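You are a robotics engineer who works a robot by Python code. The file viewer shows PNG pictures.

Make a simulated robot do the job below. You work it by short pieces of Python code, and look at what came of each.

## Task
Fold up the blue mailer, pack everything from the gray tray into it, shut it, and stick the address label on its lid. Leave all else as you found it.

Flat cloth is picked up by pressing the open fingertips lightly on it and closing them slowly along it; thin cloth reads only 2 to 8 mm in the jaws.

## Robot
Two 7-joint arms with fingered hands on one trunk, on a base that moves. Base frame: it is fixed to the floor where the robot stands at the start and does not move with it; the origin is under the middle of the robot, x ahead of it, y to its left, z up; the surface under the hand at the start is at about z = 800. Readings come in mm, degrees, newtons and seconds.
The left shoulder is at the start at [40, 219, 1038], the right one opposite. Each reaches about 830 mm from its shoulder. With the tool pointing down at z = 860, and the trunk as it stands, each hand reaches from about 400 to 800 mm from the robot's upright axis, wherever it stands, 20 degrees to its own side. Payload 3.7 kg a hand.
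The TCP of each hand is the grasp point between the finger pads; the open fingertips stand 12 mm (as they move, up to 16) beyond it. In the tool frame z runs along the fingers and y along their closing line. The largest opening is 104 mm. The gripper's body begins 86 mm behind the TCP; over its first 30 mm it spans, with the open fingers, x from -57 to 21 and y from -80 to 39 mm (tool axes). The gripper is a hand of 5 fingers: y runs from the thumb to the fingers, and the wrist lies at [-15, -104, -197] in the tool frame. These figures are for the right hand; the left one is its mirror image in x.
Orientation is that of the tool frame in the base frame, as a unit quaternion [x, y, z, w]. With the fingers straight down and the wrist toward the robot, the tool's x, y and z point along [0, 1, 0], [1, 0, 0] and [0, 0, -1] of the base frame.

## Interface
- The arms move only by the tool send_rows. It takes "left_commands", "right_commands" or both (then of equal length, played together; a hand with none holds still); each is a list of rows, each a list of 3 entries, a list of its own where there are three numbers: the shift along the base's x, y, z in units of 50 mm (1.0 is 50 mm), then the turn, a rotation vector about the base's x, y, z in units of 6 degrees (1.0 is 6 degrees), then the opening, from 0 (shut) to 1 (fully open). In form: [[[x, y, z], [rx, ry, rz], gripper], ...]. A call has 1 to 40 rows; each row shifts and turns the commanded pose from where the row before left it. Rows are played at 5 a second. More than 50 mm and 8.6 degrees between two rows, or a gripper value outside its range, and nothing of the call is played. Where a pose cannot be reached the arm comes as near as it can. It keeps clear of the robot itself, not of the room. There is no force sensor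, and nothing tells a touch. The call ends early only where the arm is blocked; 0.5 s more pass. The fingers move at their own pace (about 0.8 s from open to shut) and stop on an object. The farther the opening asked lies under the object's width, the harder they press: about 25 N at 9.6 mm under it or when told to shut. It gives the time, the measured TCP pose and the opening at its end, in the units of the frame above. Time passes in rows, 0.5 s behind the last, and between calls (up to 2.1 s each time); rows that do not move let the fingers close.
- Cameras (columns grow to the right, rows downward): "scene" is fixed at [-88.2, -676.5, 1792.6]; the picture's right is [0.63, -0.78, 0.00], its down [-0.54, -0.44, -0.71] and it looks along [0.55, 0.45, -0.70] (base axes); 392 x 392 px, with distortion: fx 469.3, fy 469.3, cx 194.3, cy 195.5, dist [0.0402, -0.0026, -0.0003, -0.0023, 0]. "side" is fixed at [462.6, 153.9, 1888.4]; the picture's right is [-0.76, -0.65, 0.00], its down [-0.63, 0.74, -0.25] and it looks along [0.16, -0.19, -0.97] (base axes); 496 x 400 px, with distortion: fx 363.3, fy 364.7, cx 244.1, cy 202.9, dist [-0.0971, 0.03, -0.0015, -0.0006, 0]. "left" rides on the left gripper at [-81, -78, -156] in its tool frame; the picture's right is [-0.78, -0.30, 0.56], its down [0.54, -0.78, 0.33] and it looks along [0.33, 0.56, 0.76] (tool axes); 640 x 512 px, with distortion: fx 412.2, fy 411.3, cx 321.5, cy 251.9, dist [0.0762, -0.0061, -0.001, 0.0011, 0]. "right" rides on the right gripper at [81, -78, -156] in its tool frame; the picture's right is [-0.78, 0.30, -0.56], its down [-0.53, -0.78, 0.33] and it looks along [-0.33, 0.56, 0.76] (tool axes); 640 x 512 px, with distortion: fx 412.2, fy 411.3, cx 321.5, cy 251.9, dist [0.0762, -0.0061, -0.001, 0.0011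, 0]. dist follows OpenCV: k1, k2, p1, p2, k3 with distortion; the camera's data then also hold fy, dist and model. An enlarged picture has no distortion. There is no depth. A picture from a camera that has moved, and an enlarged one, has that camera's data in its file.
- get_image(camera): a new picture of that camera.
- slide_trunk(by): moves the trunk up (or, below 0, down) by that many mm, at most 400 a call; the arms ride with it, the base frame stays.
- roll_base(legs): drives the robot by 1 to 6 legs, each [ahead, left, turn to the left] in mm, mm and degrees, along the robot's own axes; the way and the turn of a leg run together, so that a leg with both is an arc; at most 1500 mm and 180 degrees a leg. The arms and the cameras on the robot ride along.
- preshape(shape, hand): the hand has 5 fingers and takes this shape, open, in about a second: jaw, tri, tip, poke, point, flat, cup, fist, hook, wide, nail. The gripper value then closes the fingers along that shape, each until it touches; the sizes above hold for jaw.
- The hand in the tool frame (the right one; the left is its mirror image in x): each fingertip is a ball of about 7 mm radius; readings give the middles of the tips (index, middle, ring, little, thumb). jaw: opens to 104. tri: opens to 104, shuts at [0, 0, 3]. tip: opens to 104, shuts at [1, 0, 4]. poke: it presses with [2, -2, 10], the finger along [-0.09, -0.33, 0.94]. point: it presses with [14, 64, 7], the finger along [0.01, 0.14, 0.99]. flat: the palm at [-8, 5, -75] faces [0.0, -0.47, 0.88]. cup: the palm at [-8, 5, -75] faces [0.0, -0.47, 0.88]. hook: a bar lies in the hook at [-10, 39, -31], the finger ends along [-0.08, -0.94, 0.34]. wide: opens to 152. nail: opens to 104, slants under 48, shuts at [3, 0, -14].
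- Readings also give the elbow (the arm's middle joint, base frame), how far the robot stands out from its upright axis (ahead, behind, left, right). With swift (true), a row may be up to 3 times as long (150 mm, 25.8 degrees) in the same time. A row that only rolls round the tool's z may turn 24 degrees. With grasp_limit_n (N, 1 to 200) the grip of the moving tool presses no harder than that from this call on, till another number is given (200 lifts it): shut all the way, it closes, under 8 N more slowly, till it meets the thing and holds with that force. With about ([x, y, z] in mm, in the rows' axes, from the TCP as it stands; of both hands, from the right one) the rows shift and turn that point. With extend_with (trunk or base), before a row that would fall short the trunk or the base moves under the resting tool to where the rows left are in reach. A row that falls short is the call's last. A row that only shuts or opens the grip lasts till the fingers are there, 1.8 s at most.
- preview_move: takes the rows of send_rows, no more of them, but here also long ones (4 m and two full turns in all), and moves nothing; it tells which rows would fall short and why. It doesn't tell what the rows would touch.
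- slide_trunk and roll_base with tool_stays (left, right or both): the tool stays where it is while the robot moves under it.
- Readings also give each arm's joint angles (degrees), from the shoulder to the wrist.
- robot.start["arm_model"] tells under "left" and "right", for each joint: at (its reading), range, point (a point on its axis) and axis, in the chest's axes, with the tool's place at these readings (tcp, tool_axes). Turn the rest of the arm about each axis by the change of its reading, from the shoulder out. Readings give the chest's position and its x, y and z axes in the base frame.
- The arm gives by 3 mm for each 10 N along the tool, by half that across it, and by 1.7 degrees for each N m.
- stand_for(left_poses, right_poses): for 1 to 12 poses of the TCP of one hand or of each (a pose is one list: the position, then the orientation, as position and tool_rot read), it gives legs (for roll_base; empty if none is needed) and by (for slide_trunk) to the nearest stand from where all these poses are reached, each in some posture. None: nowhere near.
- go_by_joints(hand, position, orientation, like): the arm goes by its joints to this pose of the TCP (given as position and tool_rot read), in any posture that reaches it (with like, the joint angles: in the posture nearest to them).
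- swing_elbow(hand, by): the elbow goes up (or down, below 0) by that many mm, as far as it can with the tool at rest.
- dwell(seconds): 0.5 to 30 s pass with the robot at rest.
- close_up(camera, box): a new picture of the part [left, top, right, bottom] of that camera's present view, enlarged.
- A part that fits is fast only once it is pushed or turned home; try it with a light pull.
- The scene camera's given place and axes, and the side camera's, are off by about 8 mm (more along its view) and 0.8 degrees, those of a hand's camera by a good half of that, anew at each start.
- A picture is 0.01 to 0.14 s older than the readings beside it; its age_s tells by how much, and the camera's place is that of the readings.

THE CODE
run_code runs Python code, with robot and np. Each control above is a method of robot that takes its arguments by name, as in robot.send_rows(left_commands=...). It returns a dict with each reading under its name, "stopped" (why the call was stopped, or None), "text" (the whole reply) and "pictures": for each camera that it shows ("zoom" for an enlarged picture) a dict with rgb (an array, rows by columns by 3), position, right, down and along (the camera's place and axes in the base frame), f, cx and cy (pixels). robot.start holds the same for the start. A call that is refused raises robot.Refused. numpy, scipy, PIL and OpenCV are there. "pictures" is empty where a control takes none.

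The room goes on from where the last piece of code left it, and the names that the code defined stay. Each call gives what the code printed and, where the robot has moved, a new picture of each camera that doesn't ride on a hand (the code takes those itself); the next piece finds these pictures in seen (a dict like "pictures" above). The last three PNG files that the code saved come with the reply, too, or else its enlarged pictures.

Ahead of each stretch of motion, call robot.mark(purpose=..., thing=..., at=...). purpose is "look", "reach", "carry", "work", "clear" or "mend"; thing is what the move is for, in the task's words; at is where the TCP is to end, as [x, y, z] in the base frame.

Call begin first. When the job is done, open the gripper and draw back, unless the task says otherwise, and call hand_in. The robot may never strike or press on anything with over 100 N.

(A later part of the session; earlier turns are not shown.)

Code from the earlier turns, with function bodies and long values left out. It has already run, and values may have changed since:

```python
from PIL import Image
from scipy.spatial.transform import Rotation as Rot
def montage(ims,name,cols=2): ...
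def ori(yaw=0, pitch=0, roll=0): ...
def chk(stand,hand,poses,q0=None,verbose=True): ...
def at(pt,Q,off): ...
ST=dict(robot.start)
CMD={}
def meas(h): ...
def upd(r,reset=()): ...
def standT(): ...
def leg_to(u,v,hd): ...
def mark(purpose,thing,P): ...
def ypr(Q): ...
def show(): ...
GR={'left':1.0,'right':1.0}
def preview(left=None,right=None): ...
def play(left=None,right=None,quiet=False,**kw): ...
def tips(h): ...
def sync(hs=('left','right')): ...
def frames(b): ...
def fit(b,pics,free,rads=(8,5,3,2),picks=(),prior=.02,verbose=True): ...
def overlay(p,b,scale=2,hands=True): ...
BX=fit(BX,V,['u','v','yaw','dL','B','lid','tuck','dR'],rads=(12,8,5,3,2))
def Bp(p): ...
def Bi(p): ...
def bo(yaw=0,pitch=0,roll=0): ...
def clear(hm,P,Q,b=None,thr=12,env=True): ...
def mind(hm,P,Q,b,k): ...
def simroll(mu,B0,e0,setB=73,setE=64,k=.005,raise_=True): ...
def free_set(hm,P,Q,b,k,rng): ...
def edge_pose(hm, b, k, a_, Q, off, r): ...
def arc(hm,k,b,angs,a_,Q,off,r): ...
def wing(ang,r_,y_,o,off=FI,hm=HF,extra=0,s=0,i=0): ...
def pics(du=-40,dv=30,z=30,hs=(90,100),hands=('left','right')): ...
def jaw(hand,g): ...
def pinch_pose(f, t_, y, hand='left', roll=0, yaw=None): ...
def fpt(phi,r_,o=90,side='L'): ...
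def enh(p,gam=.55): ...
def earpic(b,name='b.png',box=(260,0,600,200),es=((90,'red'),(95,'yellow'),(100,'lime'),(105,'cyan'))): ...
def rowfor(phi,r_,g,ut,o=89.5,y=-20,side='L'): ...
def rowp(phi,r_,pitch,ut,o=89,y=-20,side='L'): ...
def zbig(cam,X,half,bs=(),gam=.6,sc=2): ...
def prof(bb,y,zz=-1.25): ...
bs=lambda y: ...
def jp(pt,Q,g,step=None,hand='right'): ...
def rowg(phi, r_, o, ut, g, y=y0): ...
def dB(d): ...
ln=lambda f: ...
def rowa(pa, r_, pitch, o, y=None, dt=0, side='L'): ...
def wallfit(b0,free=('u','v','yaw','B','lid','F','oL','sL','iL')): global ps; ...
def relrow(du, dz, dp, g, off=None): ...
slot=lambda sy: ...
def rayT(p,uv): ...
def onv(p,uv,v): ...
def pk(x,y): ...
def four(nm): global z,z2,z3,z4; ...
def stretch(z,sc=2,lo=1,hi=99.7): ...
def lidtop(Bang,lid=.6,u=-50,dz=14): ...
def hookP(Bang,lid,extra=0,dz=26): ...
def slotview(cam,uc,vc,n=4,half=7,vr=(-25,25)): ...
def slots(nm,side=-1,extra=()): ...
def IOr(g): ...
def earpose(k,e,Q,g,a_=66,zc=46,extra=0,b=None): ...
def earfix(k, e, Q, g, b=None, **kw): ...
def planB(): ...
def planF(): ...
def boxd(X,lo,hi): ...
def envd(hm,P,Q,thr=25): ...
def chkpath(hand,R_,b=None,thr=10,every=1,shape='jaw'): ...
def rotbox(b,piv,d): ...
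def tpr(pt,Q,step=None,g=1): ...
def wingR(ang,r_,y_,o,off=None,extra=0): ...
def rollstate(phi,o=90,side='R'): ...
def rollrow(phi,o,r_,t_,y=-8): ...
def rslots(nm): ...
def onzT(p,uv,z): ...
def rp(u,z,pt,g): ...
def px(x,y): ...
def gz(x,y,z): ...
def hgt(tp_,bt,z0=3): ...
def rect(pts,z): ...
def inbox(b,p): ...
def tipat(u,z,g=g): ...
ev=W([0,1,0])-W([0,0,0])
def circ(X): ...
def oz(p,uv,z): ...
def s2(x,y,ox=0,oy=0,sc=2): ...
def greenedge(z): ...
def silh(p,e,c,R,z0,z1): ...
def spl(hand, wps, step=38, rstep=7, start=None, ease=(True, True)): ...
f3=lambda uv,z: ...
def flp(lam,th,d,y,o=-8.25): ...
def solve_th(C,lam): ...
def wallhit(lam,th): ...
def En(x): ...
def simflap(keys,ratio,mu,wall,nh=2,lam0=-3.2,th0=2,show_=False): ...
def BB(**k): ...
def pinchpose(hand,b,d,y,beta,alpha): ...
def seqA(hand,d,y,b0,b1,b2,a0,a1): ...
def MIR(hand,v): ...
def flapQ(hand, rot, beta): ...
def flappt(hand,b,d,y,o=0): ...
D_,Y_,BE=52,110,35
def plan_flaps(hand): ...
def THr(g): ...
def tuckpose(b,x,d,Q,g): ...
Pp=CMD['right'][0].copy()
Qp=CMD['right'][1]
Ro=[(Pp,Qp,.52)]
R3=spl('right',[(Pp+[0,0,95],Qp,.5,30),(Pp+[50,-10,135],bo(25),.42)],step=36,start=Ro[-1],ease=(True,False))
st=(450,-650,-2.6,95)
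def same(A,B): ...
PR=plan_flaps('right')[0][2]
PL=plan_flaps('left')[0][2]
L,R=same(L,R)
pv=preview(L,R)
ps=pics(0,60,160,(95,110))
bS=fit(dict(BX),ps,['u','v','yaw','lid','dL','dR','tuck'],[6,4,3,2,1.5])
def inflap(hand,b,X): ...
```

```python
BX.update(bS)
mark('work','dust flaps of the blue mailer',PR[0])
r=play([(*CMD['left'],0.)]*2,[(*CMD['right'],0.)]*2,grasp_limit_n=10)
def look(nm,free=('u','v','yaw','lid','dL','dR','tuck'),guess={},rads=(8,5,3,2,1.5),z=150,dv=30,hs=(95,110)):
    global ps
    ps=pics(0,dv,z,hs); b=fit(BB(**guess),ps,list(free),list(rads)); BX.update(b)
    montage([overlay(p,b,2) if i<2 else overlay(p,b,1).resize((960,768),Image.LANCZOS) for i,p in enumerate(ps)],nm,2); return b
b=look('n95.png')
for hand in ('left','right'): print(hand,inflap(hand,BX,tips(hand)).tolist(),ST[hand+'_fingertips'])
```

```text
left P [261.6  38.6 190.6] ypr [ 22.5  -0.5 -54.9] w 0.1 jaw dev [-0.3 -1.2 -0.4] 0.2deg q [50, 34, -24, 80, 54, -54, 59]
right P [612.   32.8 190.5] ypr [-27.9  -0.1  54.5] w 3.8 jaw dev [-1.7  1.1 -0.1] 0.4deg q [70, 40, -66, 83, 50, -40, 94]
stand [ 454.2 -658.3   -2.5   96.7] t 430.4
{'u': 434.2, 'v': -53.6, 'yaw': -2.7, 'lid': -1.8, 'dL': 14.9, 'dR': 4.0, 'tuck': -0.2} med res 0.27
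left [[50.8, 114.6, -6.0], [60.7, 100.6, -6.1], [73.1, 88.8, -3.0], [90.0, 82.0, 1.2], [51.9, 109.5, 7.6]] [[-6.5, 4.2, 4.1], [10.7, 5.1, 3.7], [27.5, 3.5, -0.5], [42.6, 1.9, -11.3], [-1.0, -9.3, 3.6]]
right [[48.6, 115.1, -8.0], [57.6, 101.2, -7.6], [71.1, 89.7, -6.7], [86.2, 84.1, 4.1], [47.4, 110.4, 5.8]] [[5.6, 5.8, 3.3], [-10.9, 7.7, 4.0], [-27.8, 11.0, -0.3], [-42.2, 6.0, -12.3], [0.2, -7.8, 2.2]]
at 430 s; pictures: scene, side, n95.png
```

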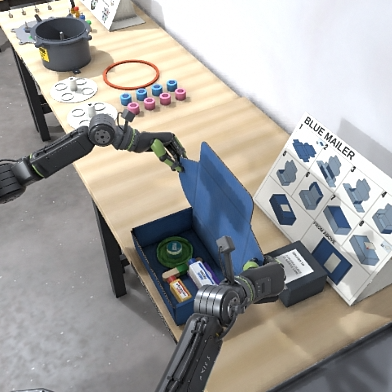

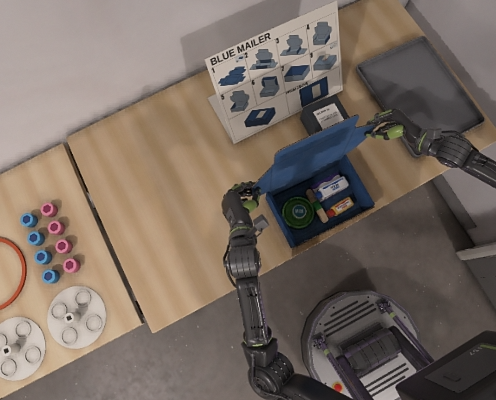

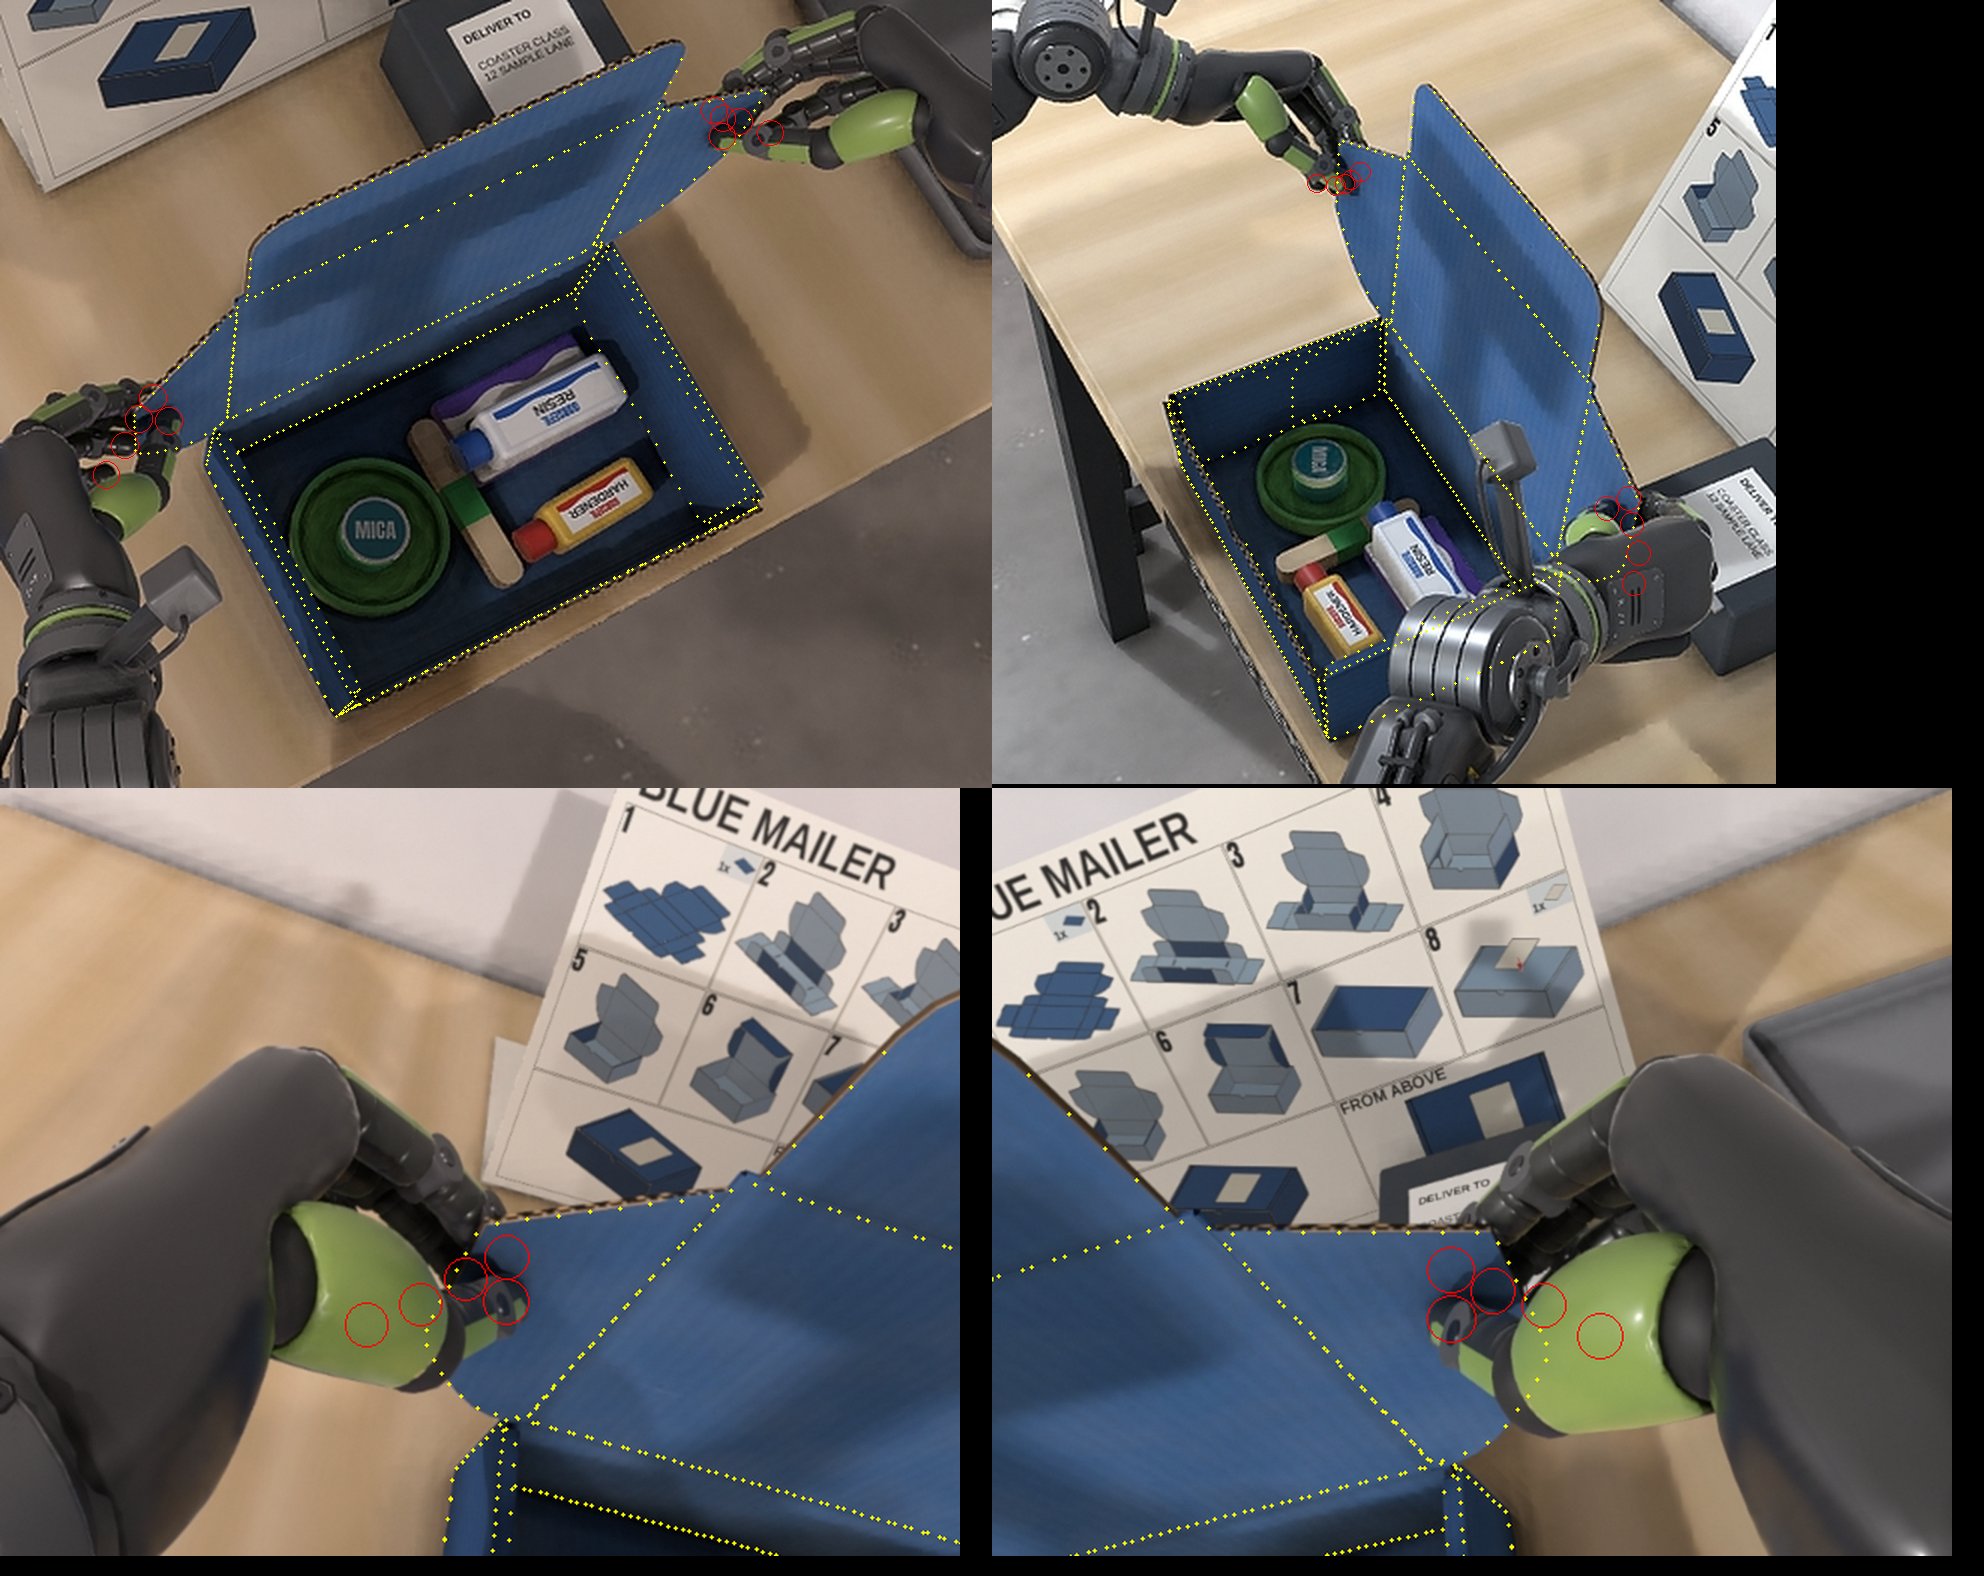

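```python
MP={}
for hand in ('left','right'):
    P,Q=CMD[hand]; MP[hand]=inflap(hand,BX,P+Q.apply([0,-.5,3.5]))[0]; print(hand,MP[hand])
def foldrows(hand,th1,n):
    th0=BX['dR' if hand=='right' else 'dL']; d,y,o=MP[hand]; out=[]
    for t in np.linspace(0,1,n+1)[1:]:
        th=th0+(th1-th0)*t; rot=25+(60-25)*t; b=BB(dR=th,dL=th)
        out.append((*at(flappt(hand,b,d,y,o),flapQ(hand,rot,BE),[0,-.5,3.5]),0.))
    return out
L=foldrows('left',78,9); R=foldrows('right',78,9)
pv=preview(L,R)
if 'every row' in pv['text']:
    r=play(L,R); b=look('n96.png',guess=dict(dL=77,dR=77))
    for hand in ('left','right'): print(hand,inflap(hand,BX,tips(hand)).tolist(),ST[hand+'_fingertips'])
```

```text
left [ 53.5 109.8  -2.1]
right [ 51.  109.9  -0.5]
preview 9 every row is in reach
left fingertips at the last pose, as now bent (base frame): [[564.0, -87.0, 997.0], [559.0, -79.0, 983.0], [550.0, -70.0, 972.0], [539.0, -55.0, 967.0], [552.0, -92.0, 993.0]]
right fingertips at the last pose, as now bent (base frame): [[455.0, -338.0, 998.0], [446.0, -341.0, 983.0], [433.0, -345.0, 972.0], [415.0, -342.0, 967.0], [449.0, -325.0, 993.0]]
left P [295.9  -3.3 194.8] ypr [ 58.1  -0.7 -54.9] w 0.0 jaw dev [-4.   0.3  0.8] 0.4deg q [42, 22, -29, 104, 0, -83, 108]
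right P [574.8 -14.6 194. ] ypr [-63.    0.2  55. ] w 2.5 jaw dev [ 4.1 -0.2  0. ] 0.4deg q [65, 25, -65, 100, 8, -89, 138]
stand [ 454.2 -658.3   -2.5   97.9] t 432.7
{'u': 431.5, 'v': -56.1, 'yaw': -3.3, 'lid': -2.3, 'dL': 74.7, 'dR': 69.5, 'tuck': -0.6} med res 0.30
left [[48.6, 115.9, -6.6], [58.7, 101.6, -6.6], [69.9, 88.8, -7.9], [86.6, 81.3, -12.4], [55.1, 111.3, 6.3]] [[-6.6, 6.5, 3.9], [10.6, 3.6, 2.7], [27.3, 1.8, -0.3], [42.6, 1.9, -11.3], [-1.4, -7.7, 3.2]]
right [[44.7, 114.8, -5.5], [54.6, 100.2, -7.6], [65.0, 89.2, -11.5], [82.8, 82.3, -12.1], [52.4, 110.5, 5.9]] [[6.1, 6.2, 4.6], [-11.6, 6.0, 3.4], [-26.7, 7.6, -0.2], [-41.6, 5.0, -11.9], [0.0, -6.5, 1.6]]
at 433 s; pictures: scene, side, n96.png
```

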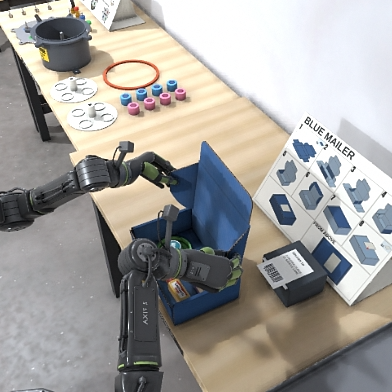

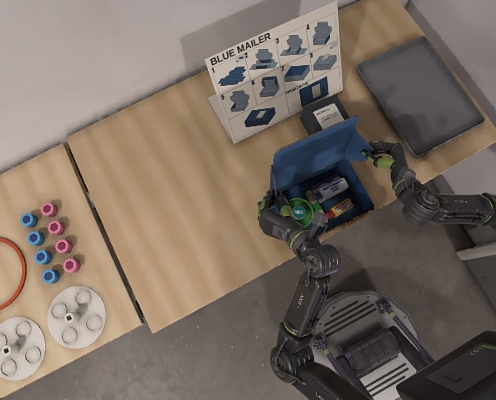

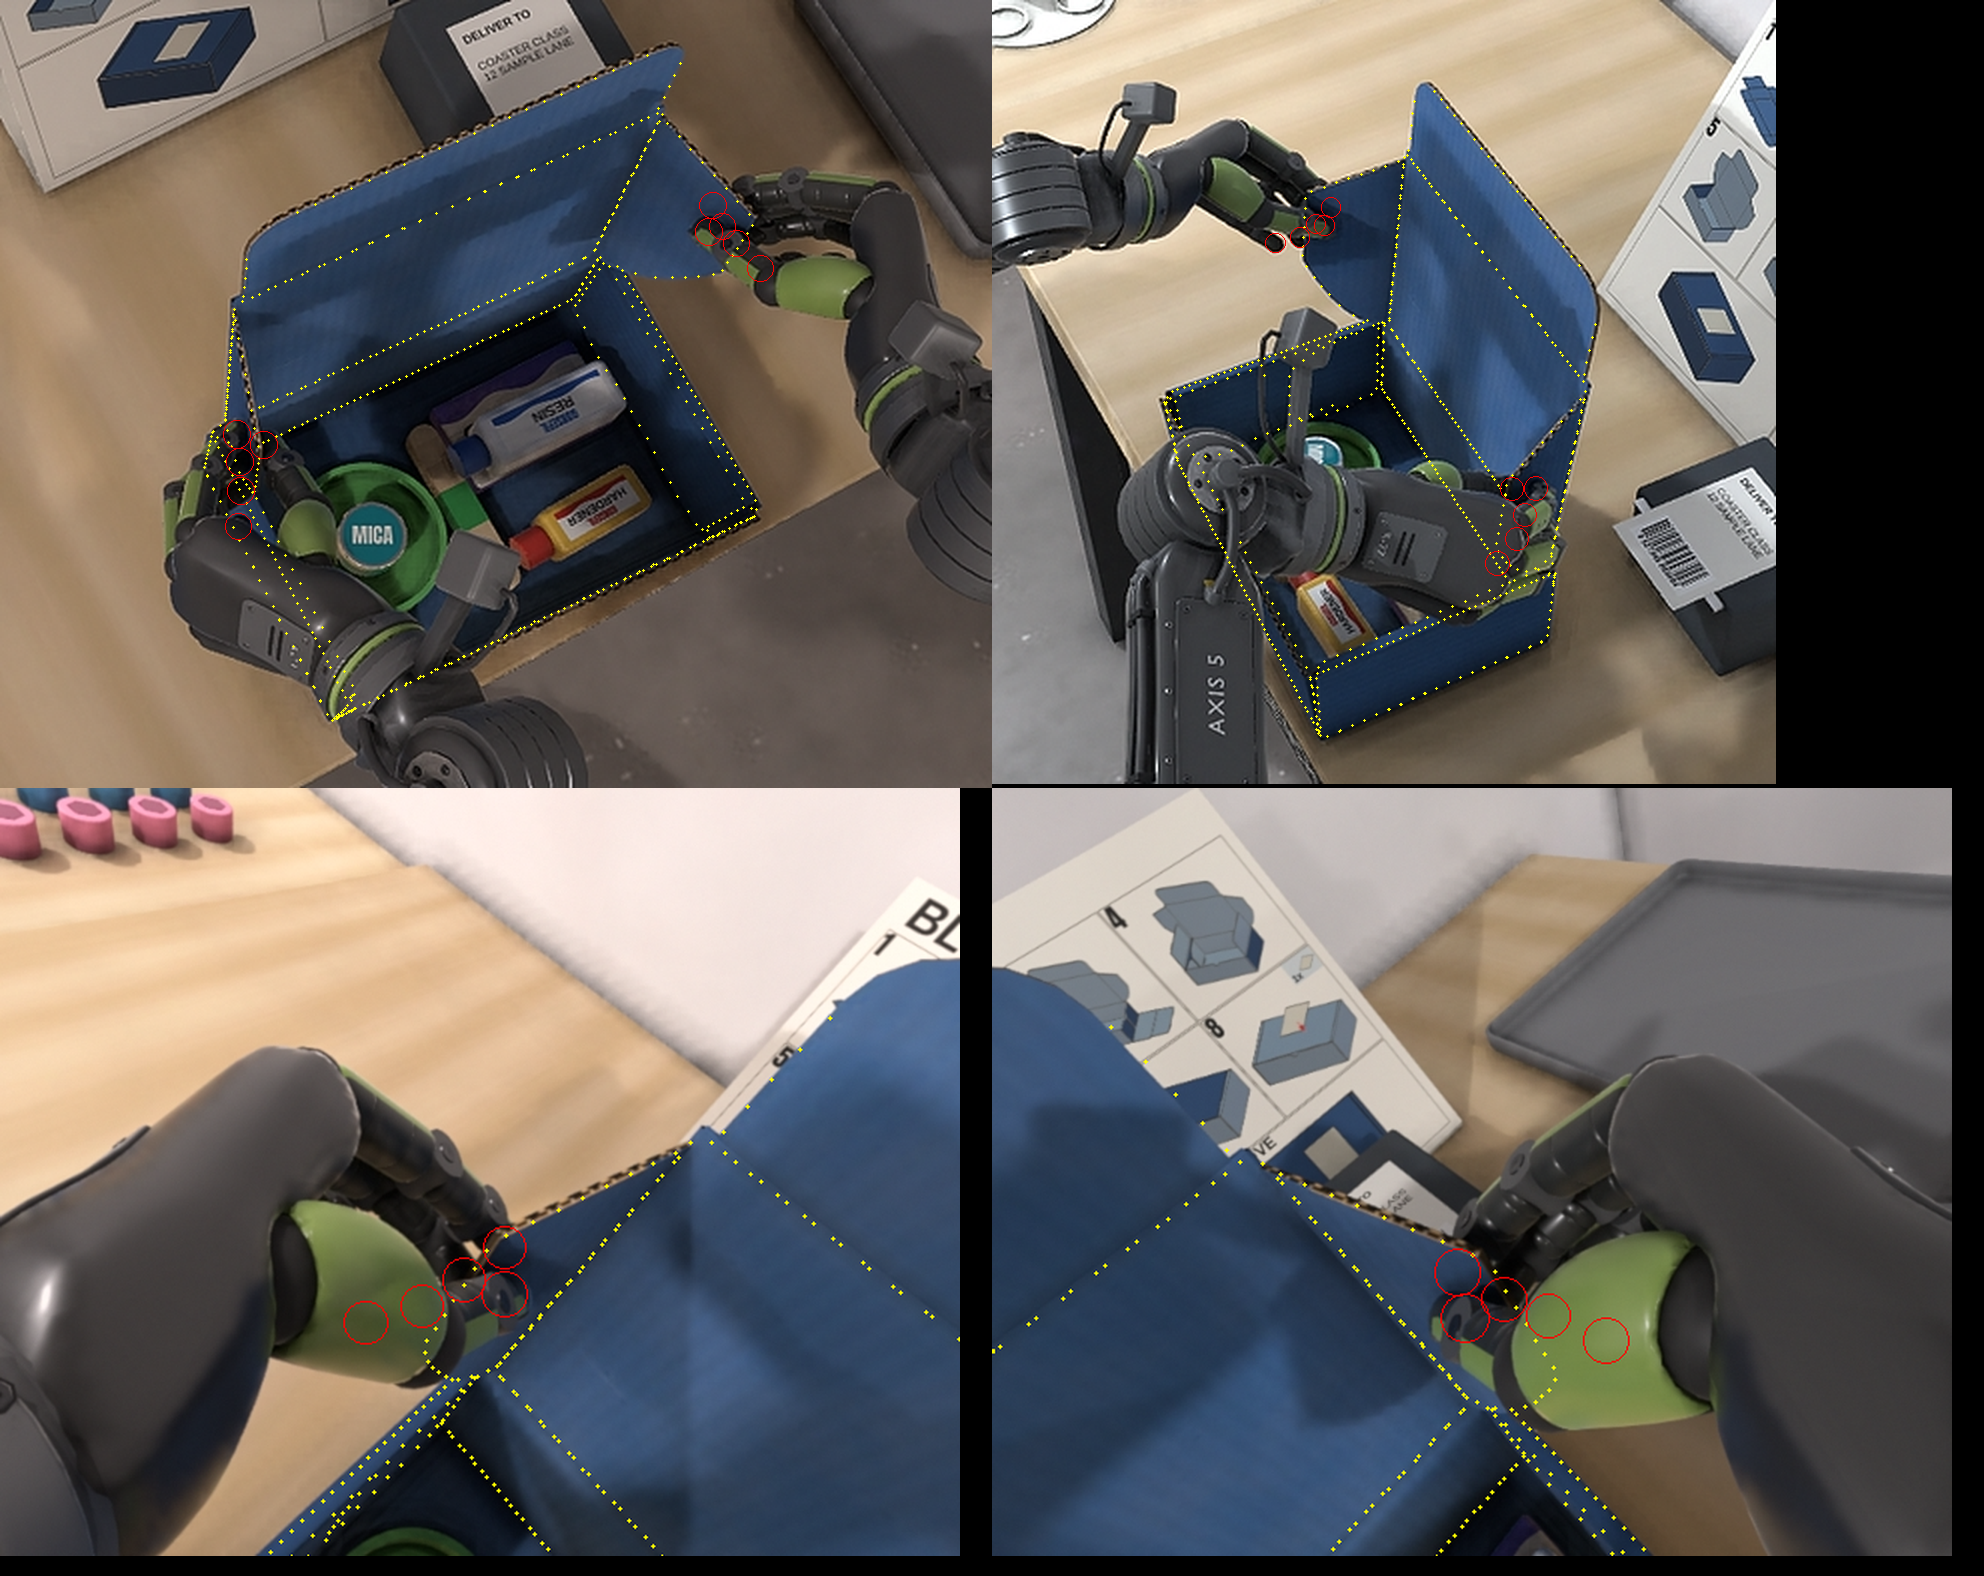

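```python
def pushpose(hand,th,lid,rot,be,g,d=47,y=115):
    b=BB(dR=th,dL=th,lid=lid); return (*at(flappt(hand,b,d,y,-8.0),flapQ(hand,rot,be),MIR(hand,IOr(g))),g)
lid0=BX['lid']; rows={}
for hand in ('left','right'):
    dd=48.5 if hand=='left' else 46
    out=[]
    for th,rot in ((85,61),(91,62)):
        P,Q,g=pushpose(hand,th,lid0,rot,BE,0.,d=dd); out.append((P,Q,0.))
    for th,rot,g in ((95,61,.1),(97,59,.2),(98,57,.3),(99,55,.4),(99,53,.5),(99,52,.5)): out.append(pushpose(hand,th,lid0,rot,BE,g,d=dd+1))
    rows[hand]=out; print(hand,Bi(CMD[hand][0]).round(1))
    for P,Q,g in out: print('  ',Bi(P).round(1),ypr(Q),g,clear(jaw(hand,g),P,Q,BB(dR=95,dL=95),thr=8,env=False))
pv=preview(rows['left'],rows['right'])
```

```text
left [-134.4   44.7  194. ]
   [-130.8   42.2  194.7] [ 57.8  -0.1 -54.9] 0.0 ['thumb/dL- -4']
   [-125.6   41.2  194.7] [ 58.8  -0.1 -54.9] 0.0 ['index/dL- 3', 'thumb/dL- -9']
   [-117.7   37.3  194.9] [ 57.8  -0.1 -54.9] 0.1 ['index/dL- -0', 'middle/dL- 5', 'thumb/dL+ -0']
   [-112.    34.3  194.9] [ 55.8  -0.2 -54.9] 0.2 ['index/dL- -2', 'middle/dL- 4']
   [-107.2   31.   194.9] [ 53.8  -0.2 -54.9] 0.3 ['index/dL- -3', 'middle/dL- 3']
   [-102.7   27.5  194.9] [ 51.8  -0.2 -54.9] 0.4 ['index/dL- -4', 'middle/dL- 2']
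   [-99.3  23.7 194.9] [ 49.8  -0.2 -54.9] 0.5 ['index/dL- -4', 'middle/dL- 3']
   [-99.8  23.4 194.9] [ 48.8  -0.2 -54.9] 0.5 ['index/dL- -4', 'middle/dL- 3']
right [136.5  49.6 194. ]
   [130.6  44.7 194.4] [-64.4  -0.1  54.9] 0.0 ['index/dR- 8', 'thumb/dR- -4']
   [125.7  43.7 194.5] [-65.4  -0.1  54.9] 0.0 ['index/dR- 3', 'thumb/dR- -9']
   [118.   39.8 194.7] [-64.4  -0.1  54.9] 0.1 ['index/dR- -0', 'middle/dR- 5', 'thumb/dR+ -1']
   [112.3  36.7 194.7] [-62.4  -0.2  54.9] 0.2 ['index/dR- -2', 'middle/dR- 4']
   [107.6  33.5 194.7] [-60.5  -0.2  54.9] 0.3 ['index/dR- -3', 'middle/dR- 3']
   [103.1  30.  194.7] [-58.5  -0.2  54.9] 0.4 ['index/dR- -4', 'middle/dR- 3']
   [ 99.7  26.2 194.7] [-56.5  -0.2  54.9] 0.5 ['index/dR- -4', 'middle/dR- 3']
   [100.2  25.8 194.7] [-55.5  -0.2  54.9] 0.5 ['index/dR- -4', 'middle/dR- 3']
preview 8 every row is in reach
left fingertips at the last pose, as now bent (base frame): [[532.0, -110.0, 998.0], [525.0, -101.0, 984.0], [518.0, -92.0, 973.0], [509.0, -75.0, 967.0], [517.0, -113.0, 994.0]]
right fingertips at the last pose, as now bent (base frame): [[450.0, -295.0, 998.0], [439.0, -296.0, 985.0], [428.0, -301.0, 974.0], [410.0, -302.0, 968.0], [442.0, -282.0, 994.0]]
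at 433 s; pictures: scene, side
```

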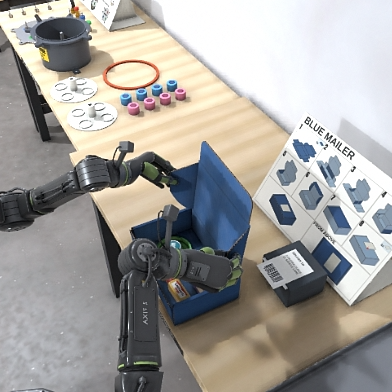

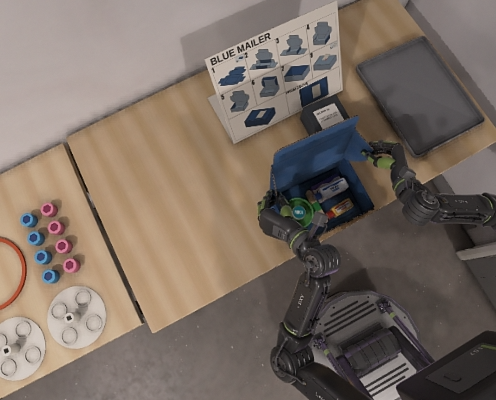

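```python
r=play(rows['left'],rows['right']); b=look('n97.png',guess=dict(dL=94,dR=94))
for hand in ('left','right'): print(hand,inflap(hand,BX,tips(hand)).tolist(),ST[hand+'_fingertips'])
```

```text
left P [332.1 -26.7 195.2] ypr [ 49.2  -0.8 -54.8] w 54.2 jaw dev [-1.1  0.3  0.3] 0.4deg q [42, 23, -30, 109, 6, -81, 104]
right P [534.2 -36.  194.6] ypr [-55.1   0.4  54.9] w 53.8 jaw dev [ 1.2  0.1 -0.1] 0.3deg q [65, 24, -66, 104, 10, -87, 136]
stand [  454.2  -658.3 -5696.     96.1] t 434.8
{'u': 431.4, 'v': -56.9, 'yaw': -3.5, 'lid': -2.7, 'dL': 95.3, 'dR': 92.3, 'tuck': 0.2} med res 0.34
left [[47.3, 115.6, -11.3], [54.6, 100.0, -13.5], [63.1, 88.4, -21.3], [76.1, 82.7, -35.0], [99.1, 107.1, 40.3]] [[-5.6, 38.7, 2.3], [11.1, 34.6, 4.4], [27.0, 33.9, 0.5], [41.7, 34.8, -12.6], [0.0, -34.7, 2.6]]
right [[43.2, 116.0, -9.7], [52.7, 101.0, -10.9], [61.8, 88.2, -18.8], [74.5, 81.2, -31.1], [93.6, 106.2, 44.9]] [[6.0, 40.2, 2.6], [-10.7, 34.1, 3.3], [-27.9, 33.5, -0.5], [-43.0, 34.3, -11.9], [-0.3, -34.5, 2.7]]
at 436 s; pictures: scene, side, n97.png
```

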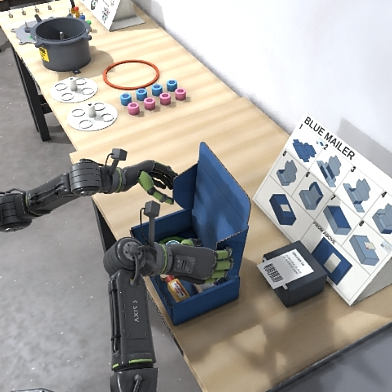

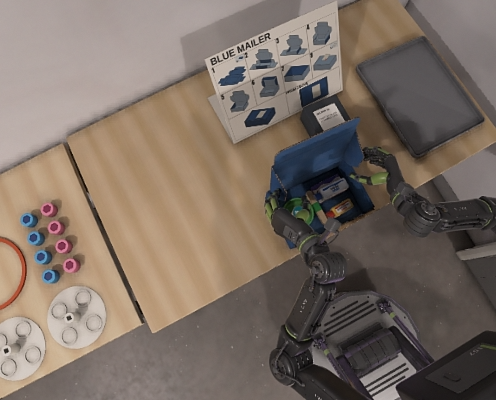

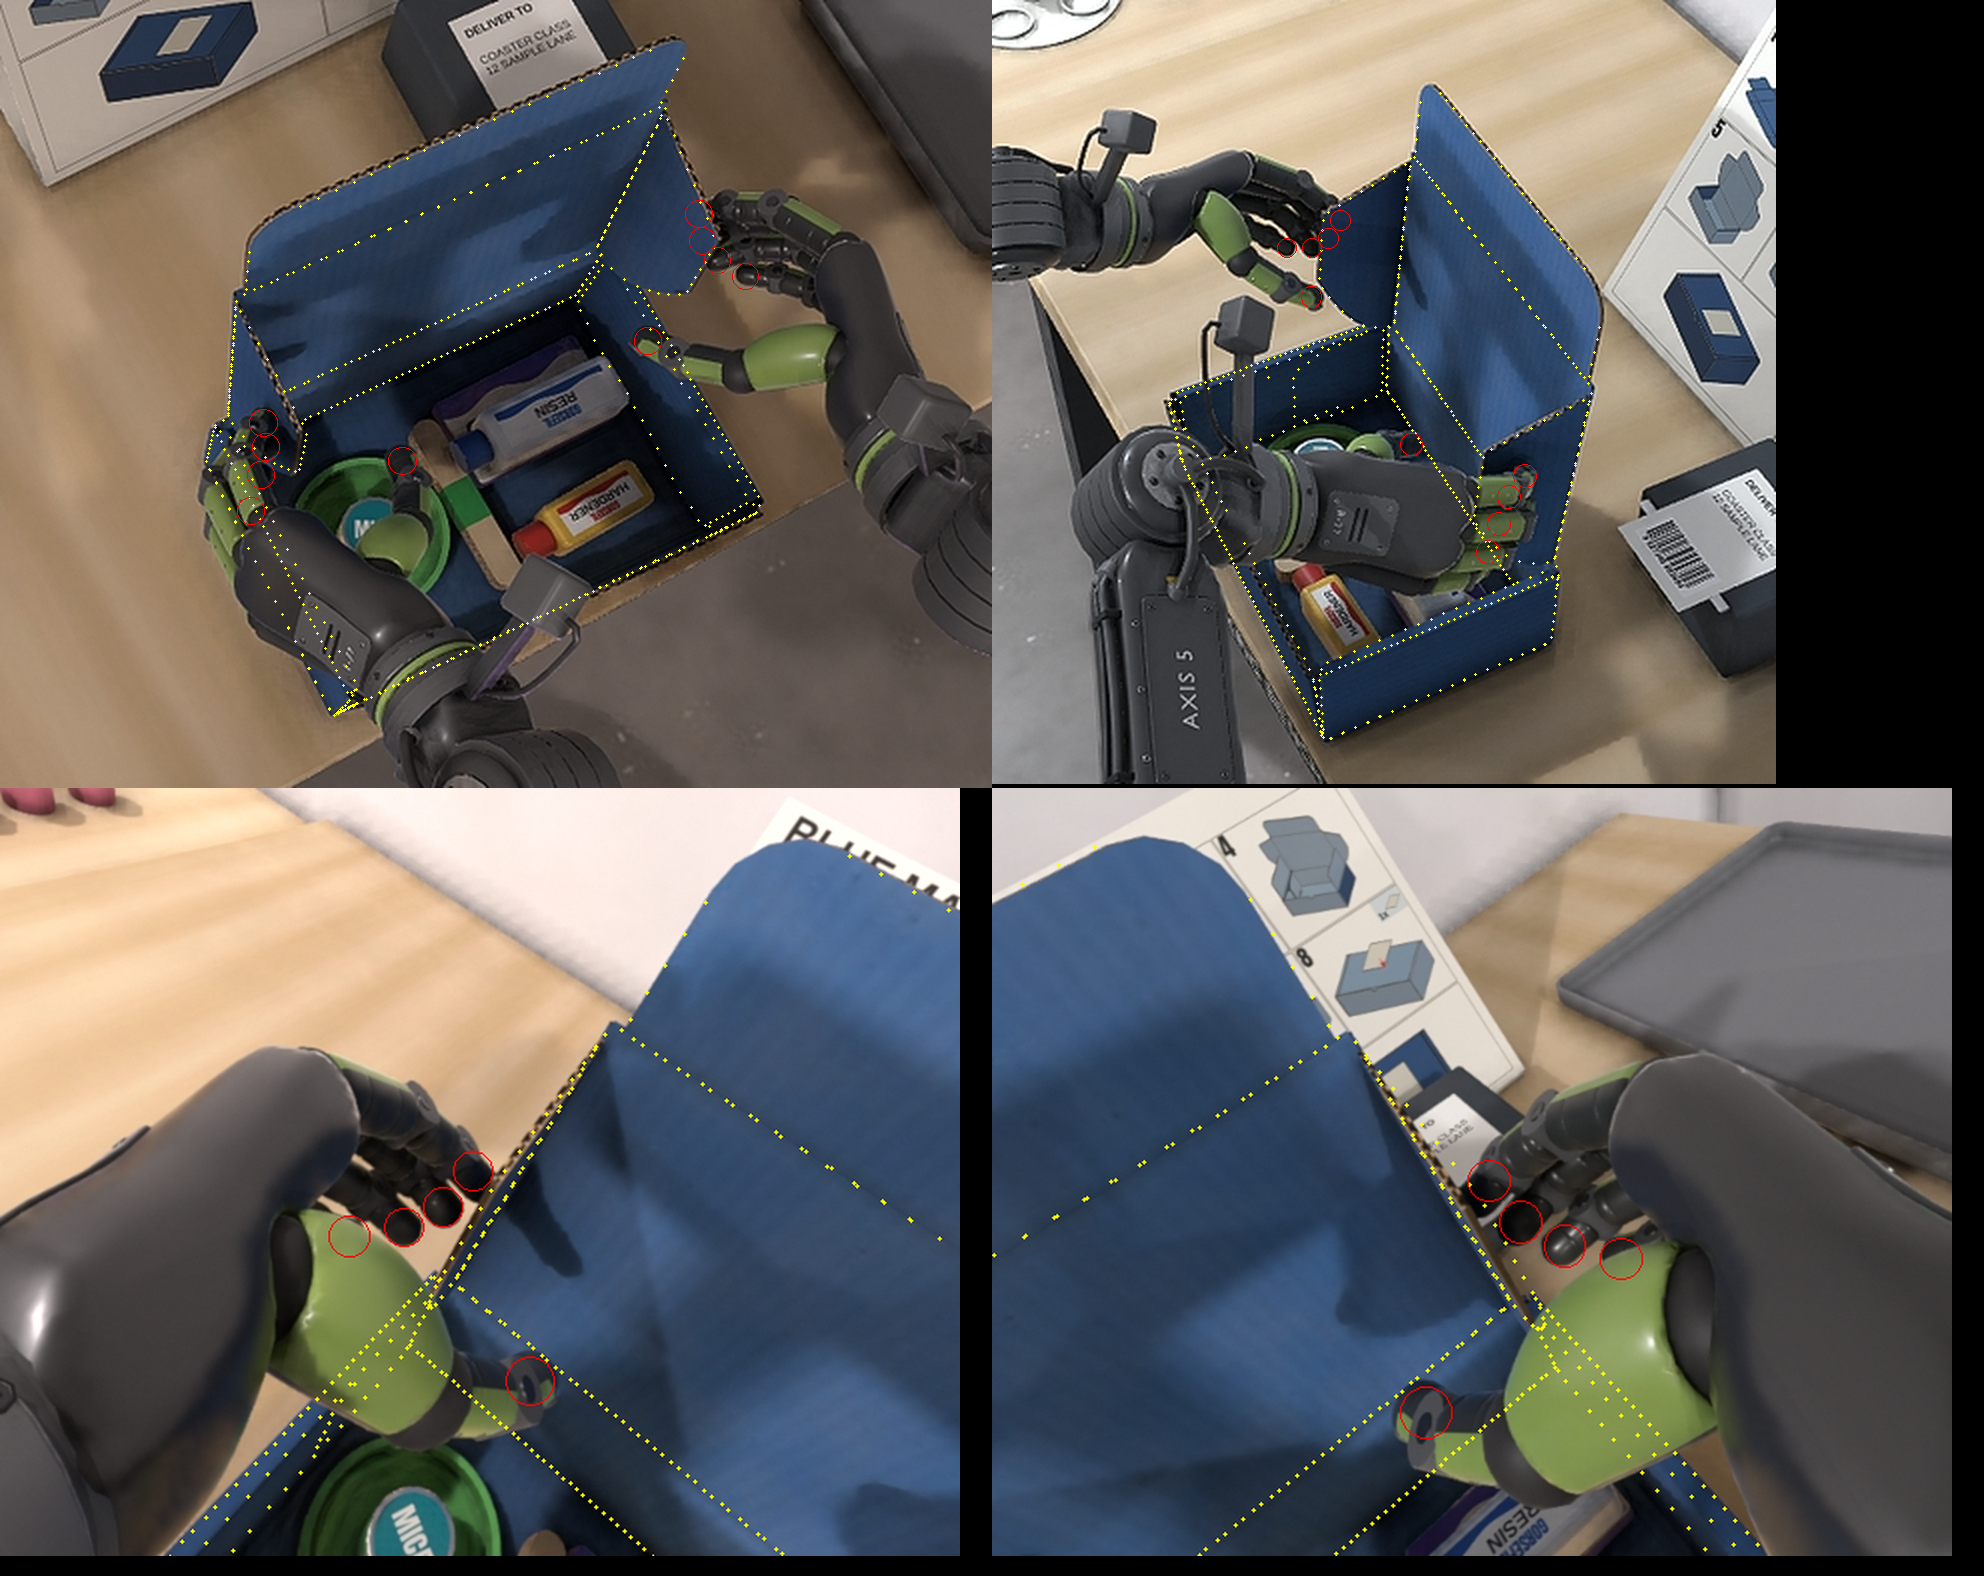

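```python
th=np.arctan2(ev[1],ev[0]); print(standT())
def lidrows(hand,l0,l1,n,rot,be,inw=0):
    off=np.array(ST[hand+'_fingertips'][0]); P,Q=CMD[hand]; b0=BB(lid=l0); R0,t0=frames(b0)['lid']; loc=(P+Q.apply(off)-t0)@R0; out=[]
    s=1 if hand=='right' else -1
    for t in np.linspace(0,1,n+1)[1:]:
        R1,t1=frames(BB(lid=l0+(l1-l0)*t))['lid']; X=R1@(loc-[s*inw*min(1,2*t),0,0])+t1
        out.append((*at(X,flapQ(hand,rot[0]+(rot[1]-rot[0])*t,be[0]+(be[1]-be[0])*t),off),GR[hand]))
    return out
L=lidrows('left',BX['lid'],8.5,3,(52,50),(35,37),1); R=lidrows('right',BX['lid'],8.5,3,(52,50),(35,37),3)
mark('work','lid of the blue mailer',R[-1][0])
r=play(L,R); b=look('n98.png',guess=dict(lid=7,dL=96,dR=95))
for hand in ('left','right'): print(hand,inflap(hand,BX,tips(hand)).tolist(),ST[hand+'_fingertips'][:2])
```

```text
(np.float64(454.2171756798397), np.float64(-658.2590179283916), np.float64(-2.46641353966611), 96.09999999999991)
left P [331.2 -52.  185.6] ypr [ 47.2  -0.7 -52.9] w 52.9 jaw dev [-0.4 -1.4  0.1] 0.4deg q [39, 26, -30, 114, 8, -83, 104]
right P [531.8 -59.7 186.6] ypr [-53.7   0.3  53.1] w 52.1 jaw dev [ 2.3 -0.3  0.4] 0.6deg q [64, 26, -66, 109, 10, -90, 135]
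stand [ 454.2 -658.3   -2.5   98.7] t 436.6
{'u': 430.3, 'v': -57.4, 'yaw': -3.2, 'lid': 8.2, 'dL': 99.0, 'dR': 99.2, 'tuck': 2.0} med res 0.29
left [[51.5, 114.5, -6.2], [59.5, 101.9, -15.1], [67.9, 92.3, -24.7], [80.2, 89.9, -39.9], [105.8, 116.0, 34.0]] [[-6.0, 32.5, 4.4], [11.4, 33.3, 3.8]]
right [[47.6, 116.2, -9.2], [56.1, 102.2, -17.0], [64.4, 92.3, -29.1], [75.9, 89.8, -43.9], [101.6, 116.0, 32.1]] [[6.2, 33.2, 3.7], [-11.9, 32.9, 4.4]]
at 437 s; pictures: scene, side, n98.png
```

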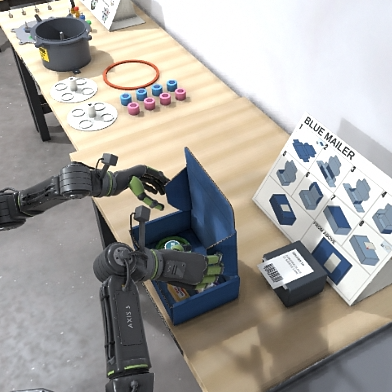

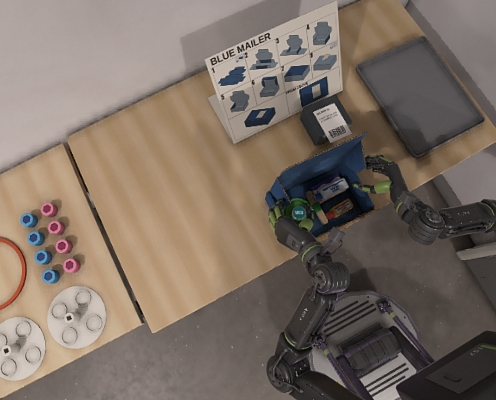

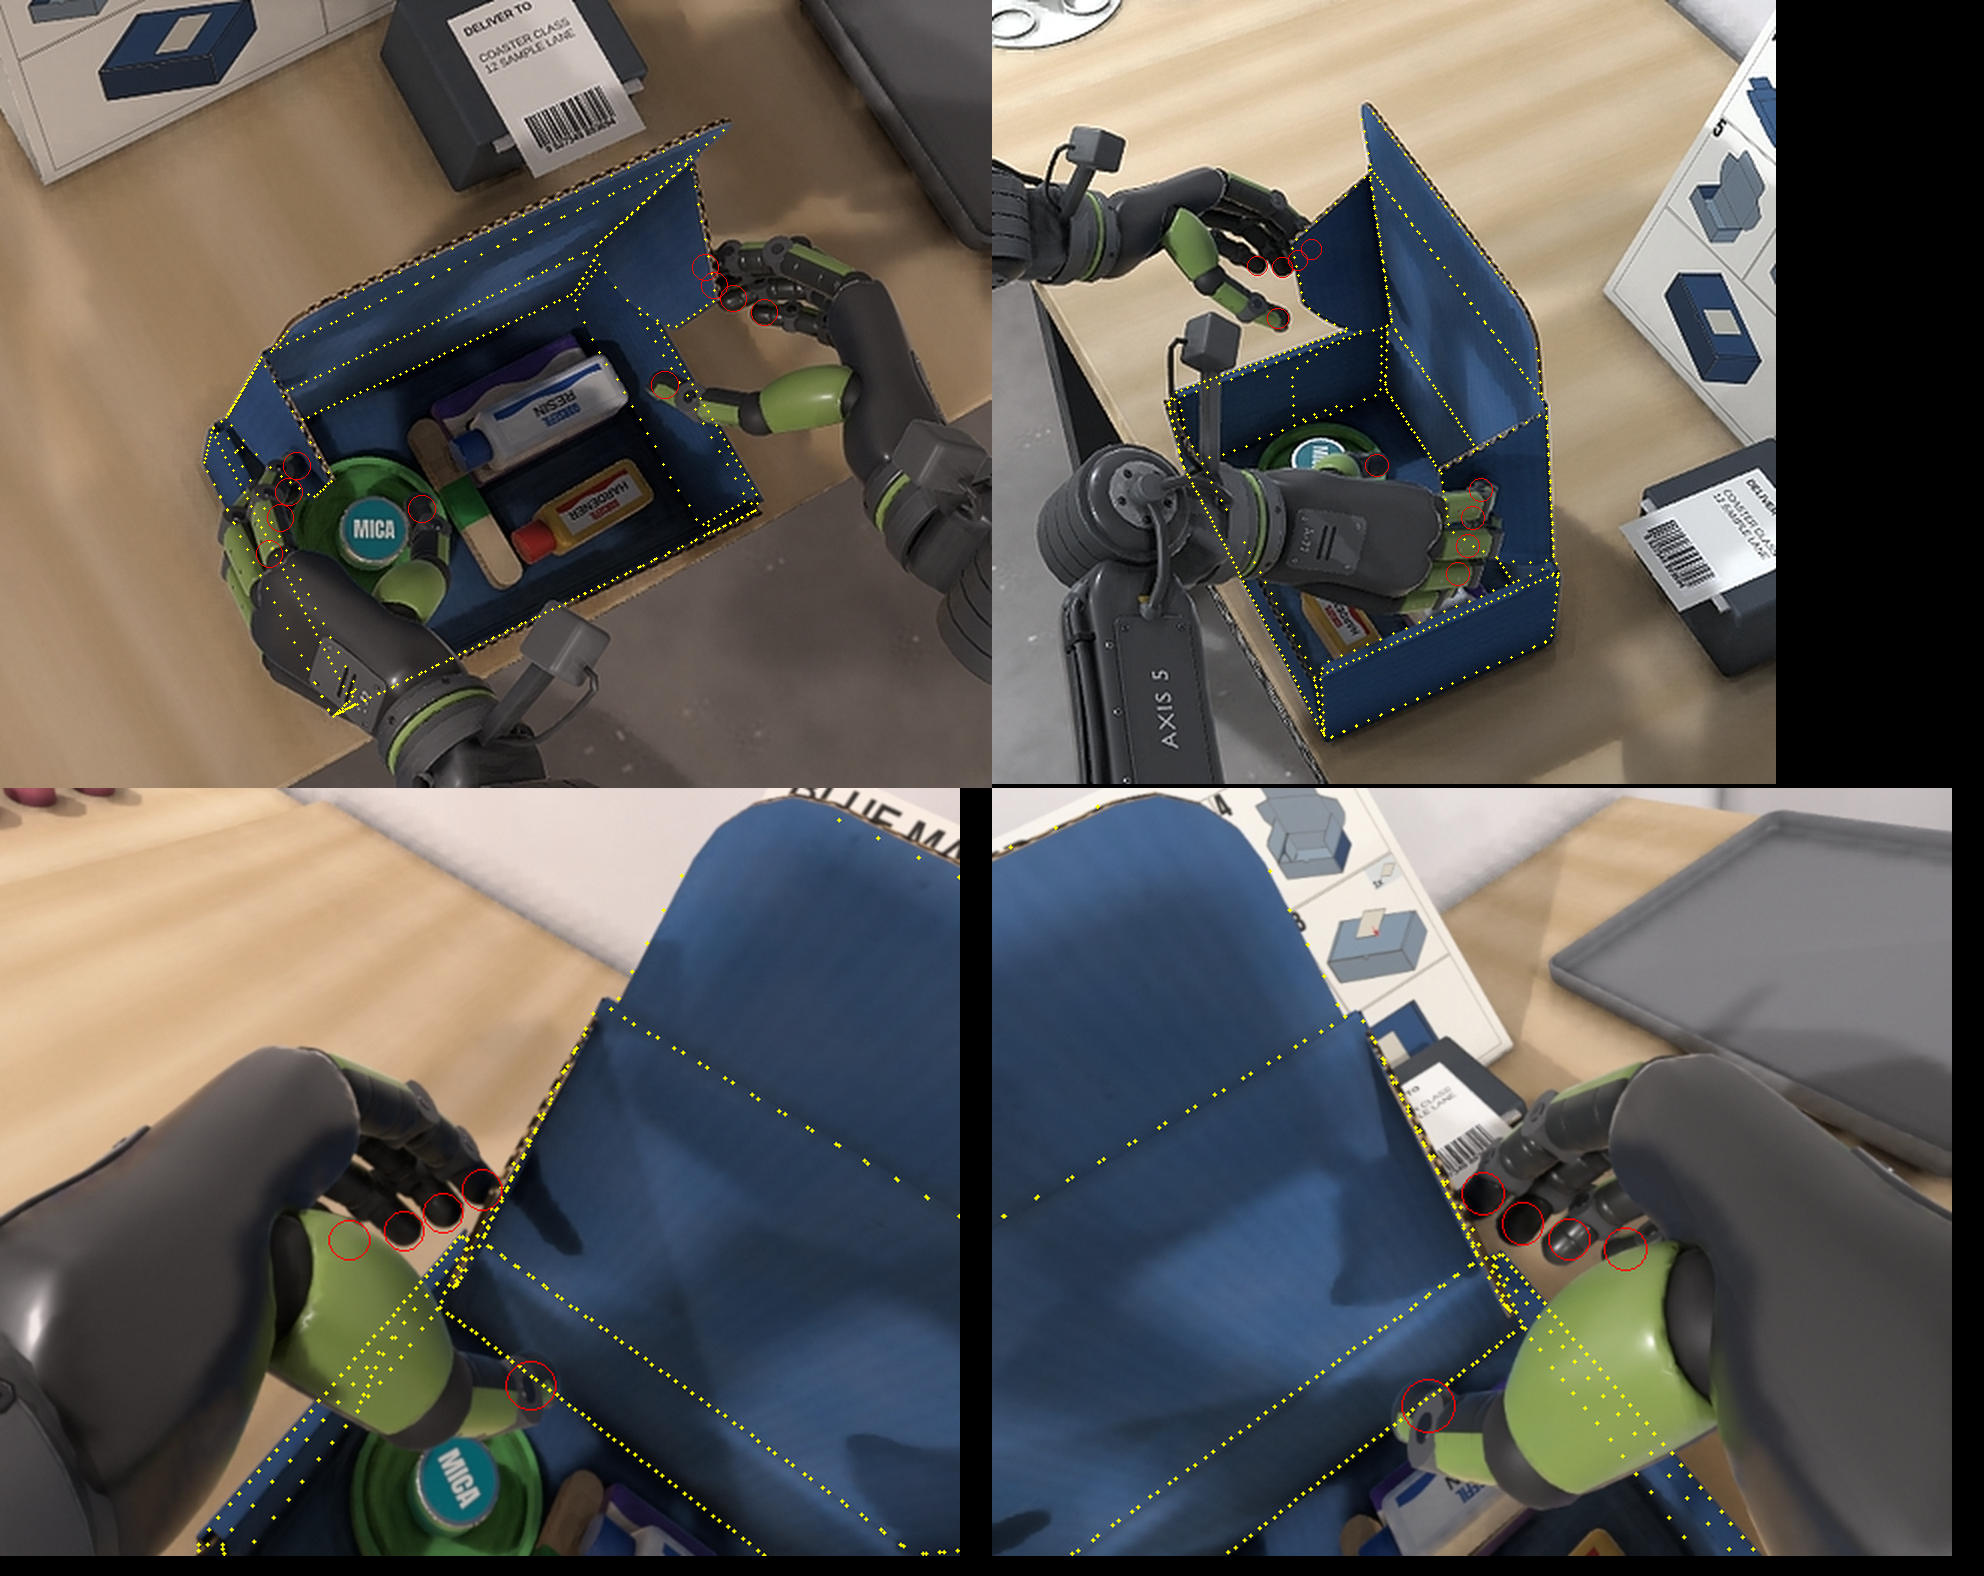

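```python
L=lidrows('left',BX['lid'],50,9,(50,42),(37,45),-1); R=lidrows('right',BX['lid'],50,9,(50,42),(37,45),-1)
for hand,X in (('left',L),('right',R)):
    for i in (3,6,8): P,Q,g=X[i]; print(hand,Bi(P).round(0),clear(jaw(hand,g),P,Q,BB(lid=BX['lid']+(50-BX['lid'])*(i+1)/9),thr=14,env=False))
pv=preview(L,R)
if 'every row' in pv['text']:
    mark('work','lid of the blue mailer',R[-1][0])
    r=play(L,R); b=look('n99.png',guess=dict(lid=48,dL=97,dR=97,tuck=4),z=120,dv=-10)
    for hand in ('left','right'): print(hand,inflap(hand,BX,tips(hand)).tolist(),ST[hand+'_fingertips'][:2])
```

```text
left [-101.  -31.  161.] ['index/dL- -1', 'middle/dL- 8']
left [-103.  -50.  136.] ['index/dL- -1', 'middle/dL- 9']
left [-104.  -58.  118.] ['ring/oL- 12', 'ring/sL- 12', 'index/dL- -1', 'middle/dL- 10']
right [102. -30. 162.] ['index/dR- -1', 'middle/dR- 9']
right [104. -49. 138.] ['index/dR- -1', 'middle/dR- 10']
right [104. -58. 119.] ['ring/oR- 14', 'ring/sR- 14', 'index/dR- -1', 'middle/dR- 10']
preview 9 every row is in reach
left fingertips at the last pose, as now bent (base frame): [[483.0, -64.0, 919.0], [479.0, -53.0, 907.0], [476.0, -39.0, 899.0], [471.0, -20.0, 897.0], [418.0, -79.0, 916.0]]
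right fingertips at the last pose, as now bent (base frame): [[383.0, -285.0, 921.0], [372.0, -289.0, 909.0], [358.0, -296.0, 900.0], [342.0, -306.0, 898.0], [352.0, -225.0, 918.0]]
left P [ 323.3 -110.3  117.6] ypr [ 38.9  -0.6 -44.8] w 52.7 jaw dev [-0.1 -0.6 -0.2] 0.4deg q [28, 33, -31, 122, 12, -80, 99]
right P [ 533.  -121.5  120. ] ypr [-45.5  -0.2  45.2] w 52.0 jaw dev [ 1.6 -0.5  0.6] 0.3deg q [58, 32, -71, 118, 12, -88, 132]
stand [ 454.2 -658.3   -2.5   98.8] t 438.8
{'u': 431.7, 'v': -57.3, 'yaw': -3.1, 'lid': 46.2, 'dL': 89.7, 'dR': 96.0, 'tuck': 2.7} med res 0.27
left [[58.3, 110.9, 0.4], [72.2, 107.9, -9.6], [84.4, 107.5, -19.9], [94.2, 115.3, -35.1], [98.7, 146.5, 41.1]] [[-6.0, 32.5, 4.4], [11.4, 33.3, 3.8]]
right [[55.6, 113.2, -6.0], [70.0, 109.4, -16.4], [80.7, 108.9, -30.4], [88.5, 116.0, -46.1], [101.0, 147.6, 31.1]] [[6.2, 33.2, 3.7], [-11.9, 32.9, 4.4]]
at 439 s; pictures: scene, side, n99.png
```

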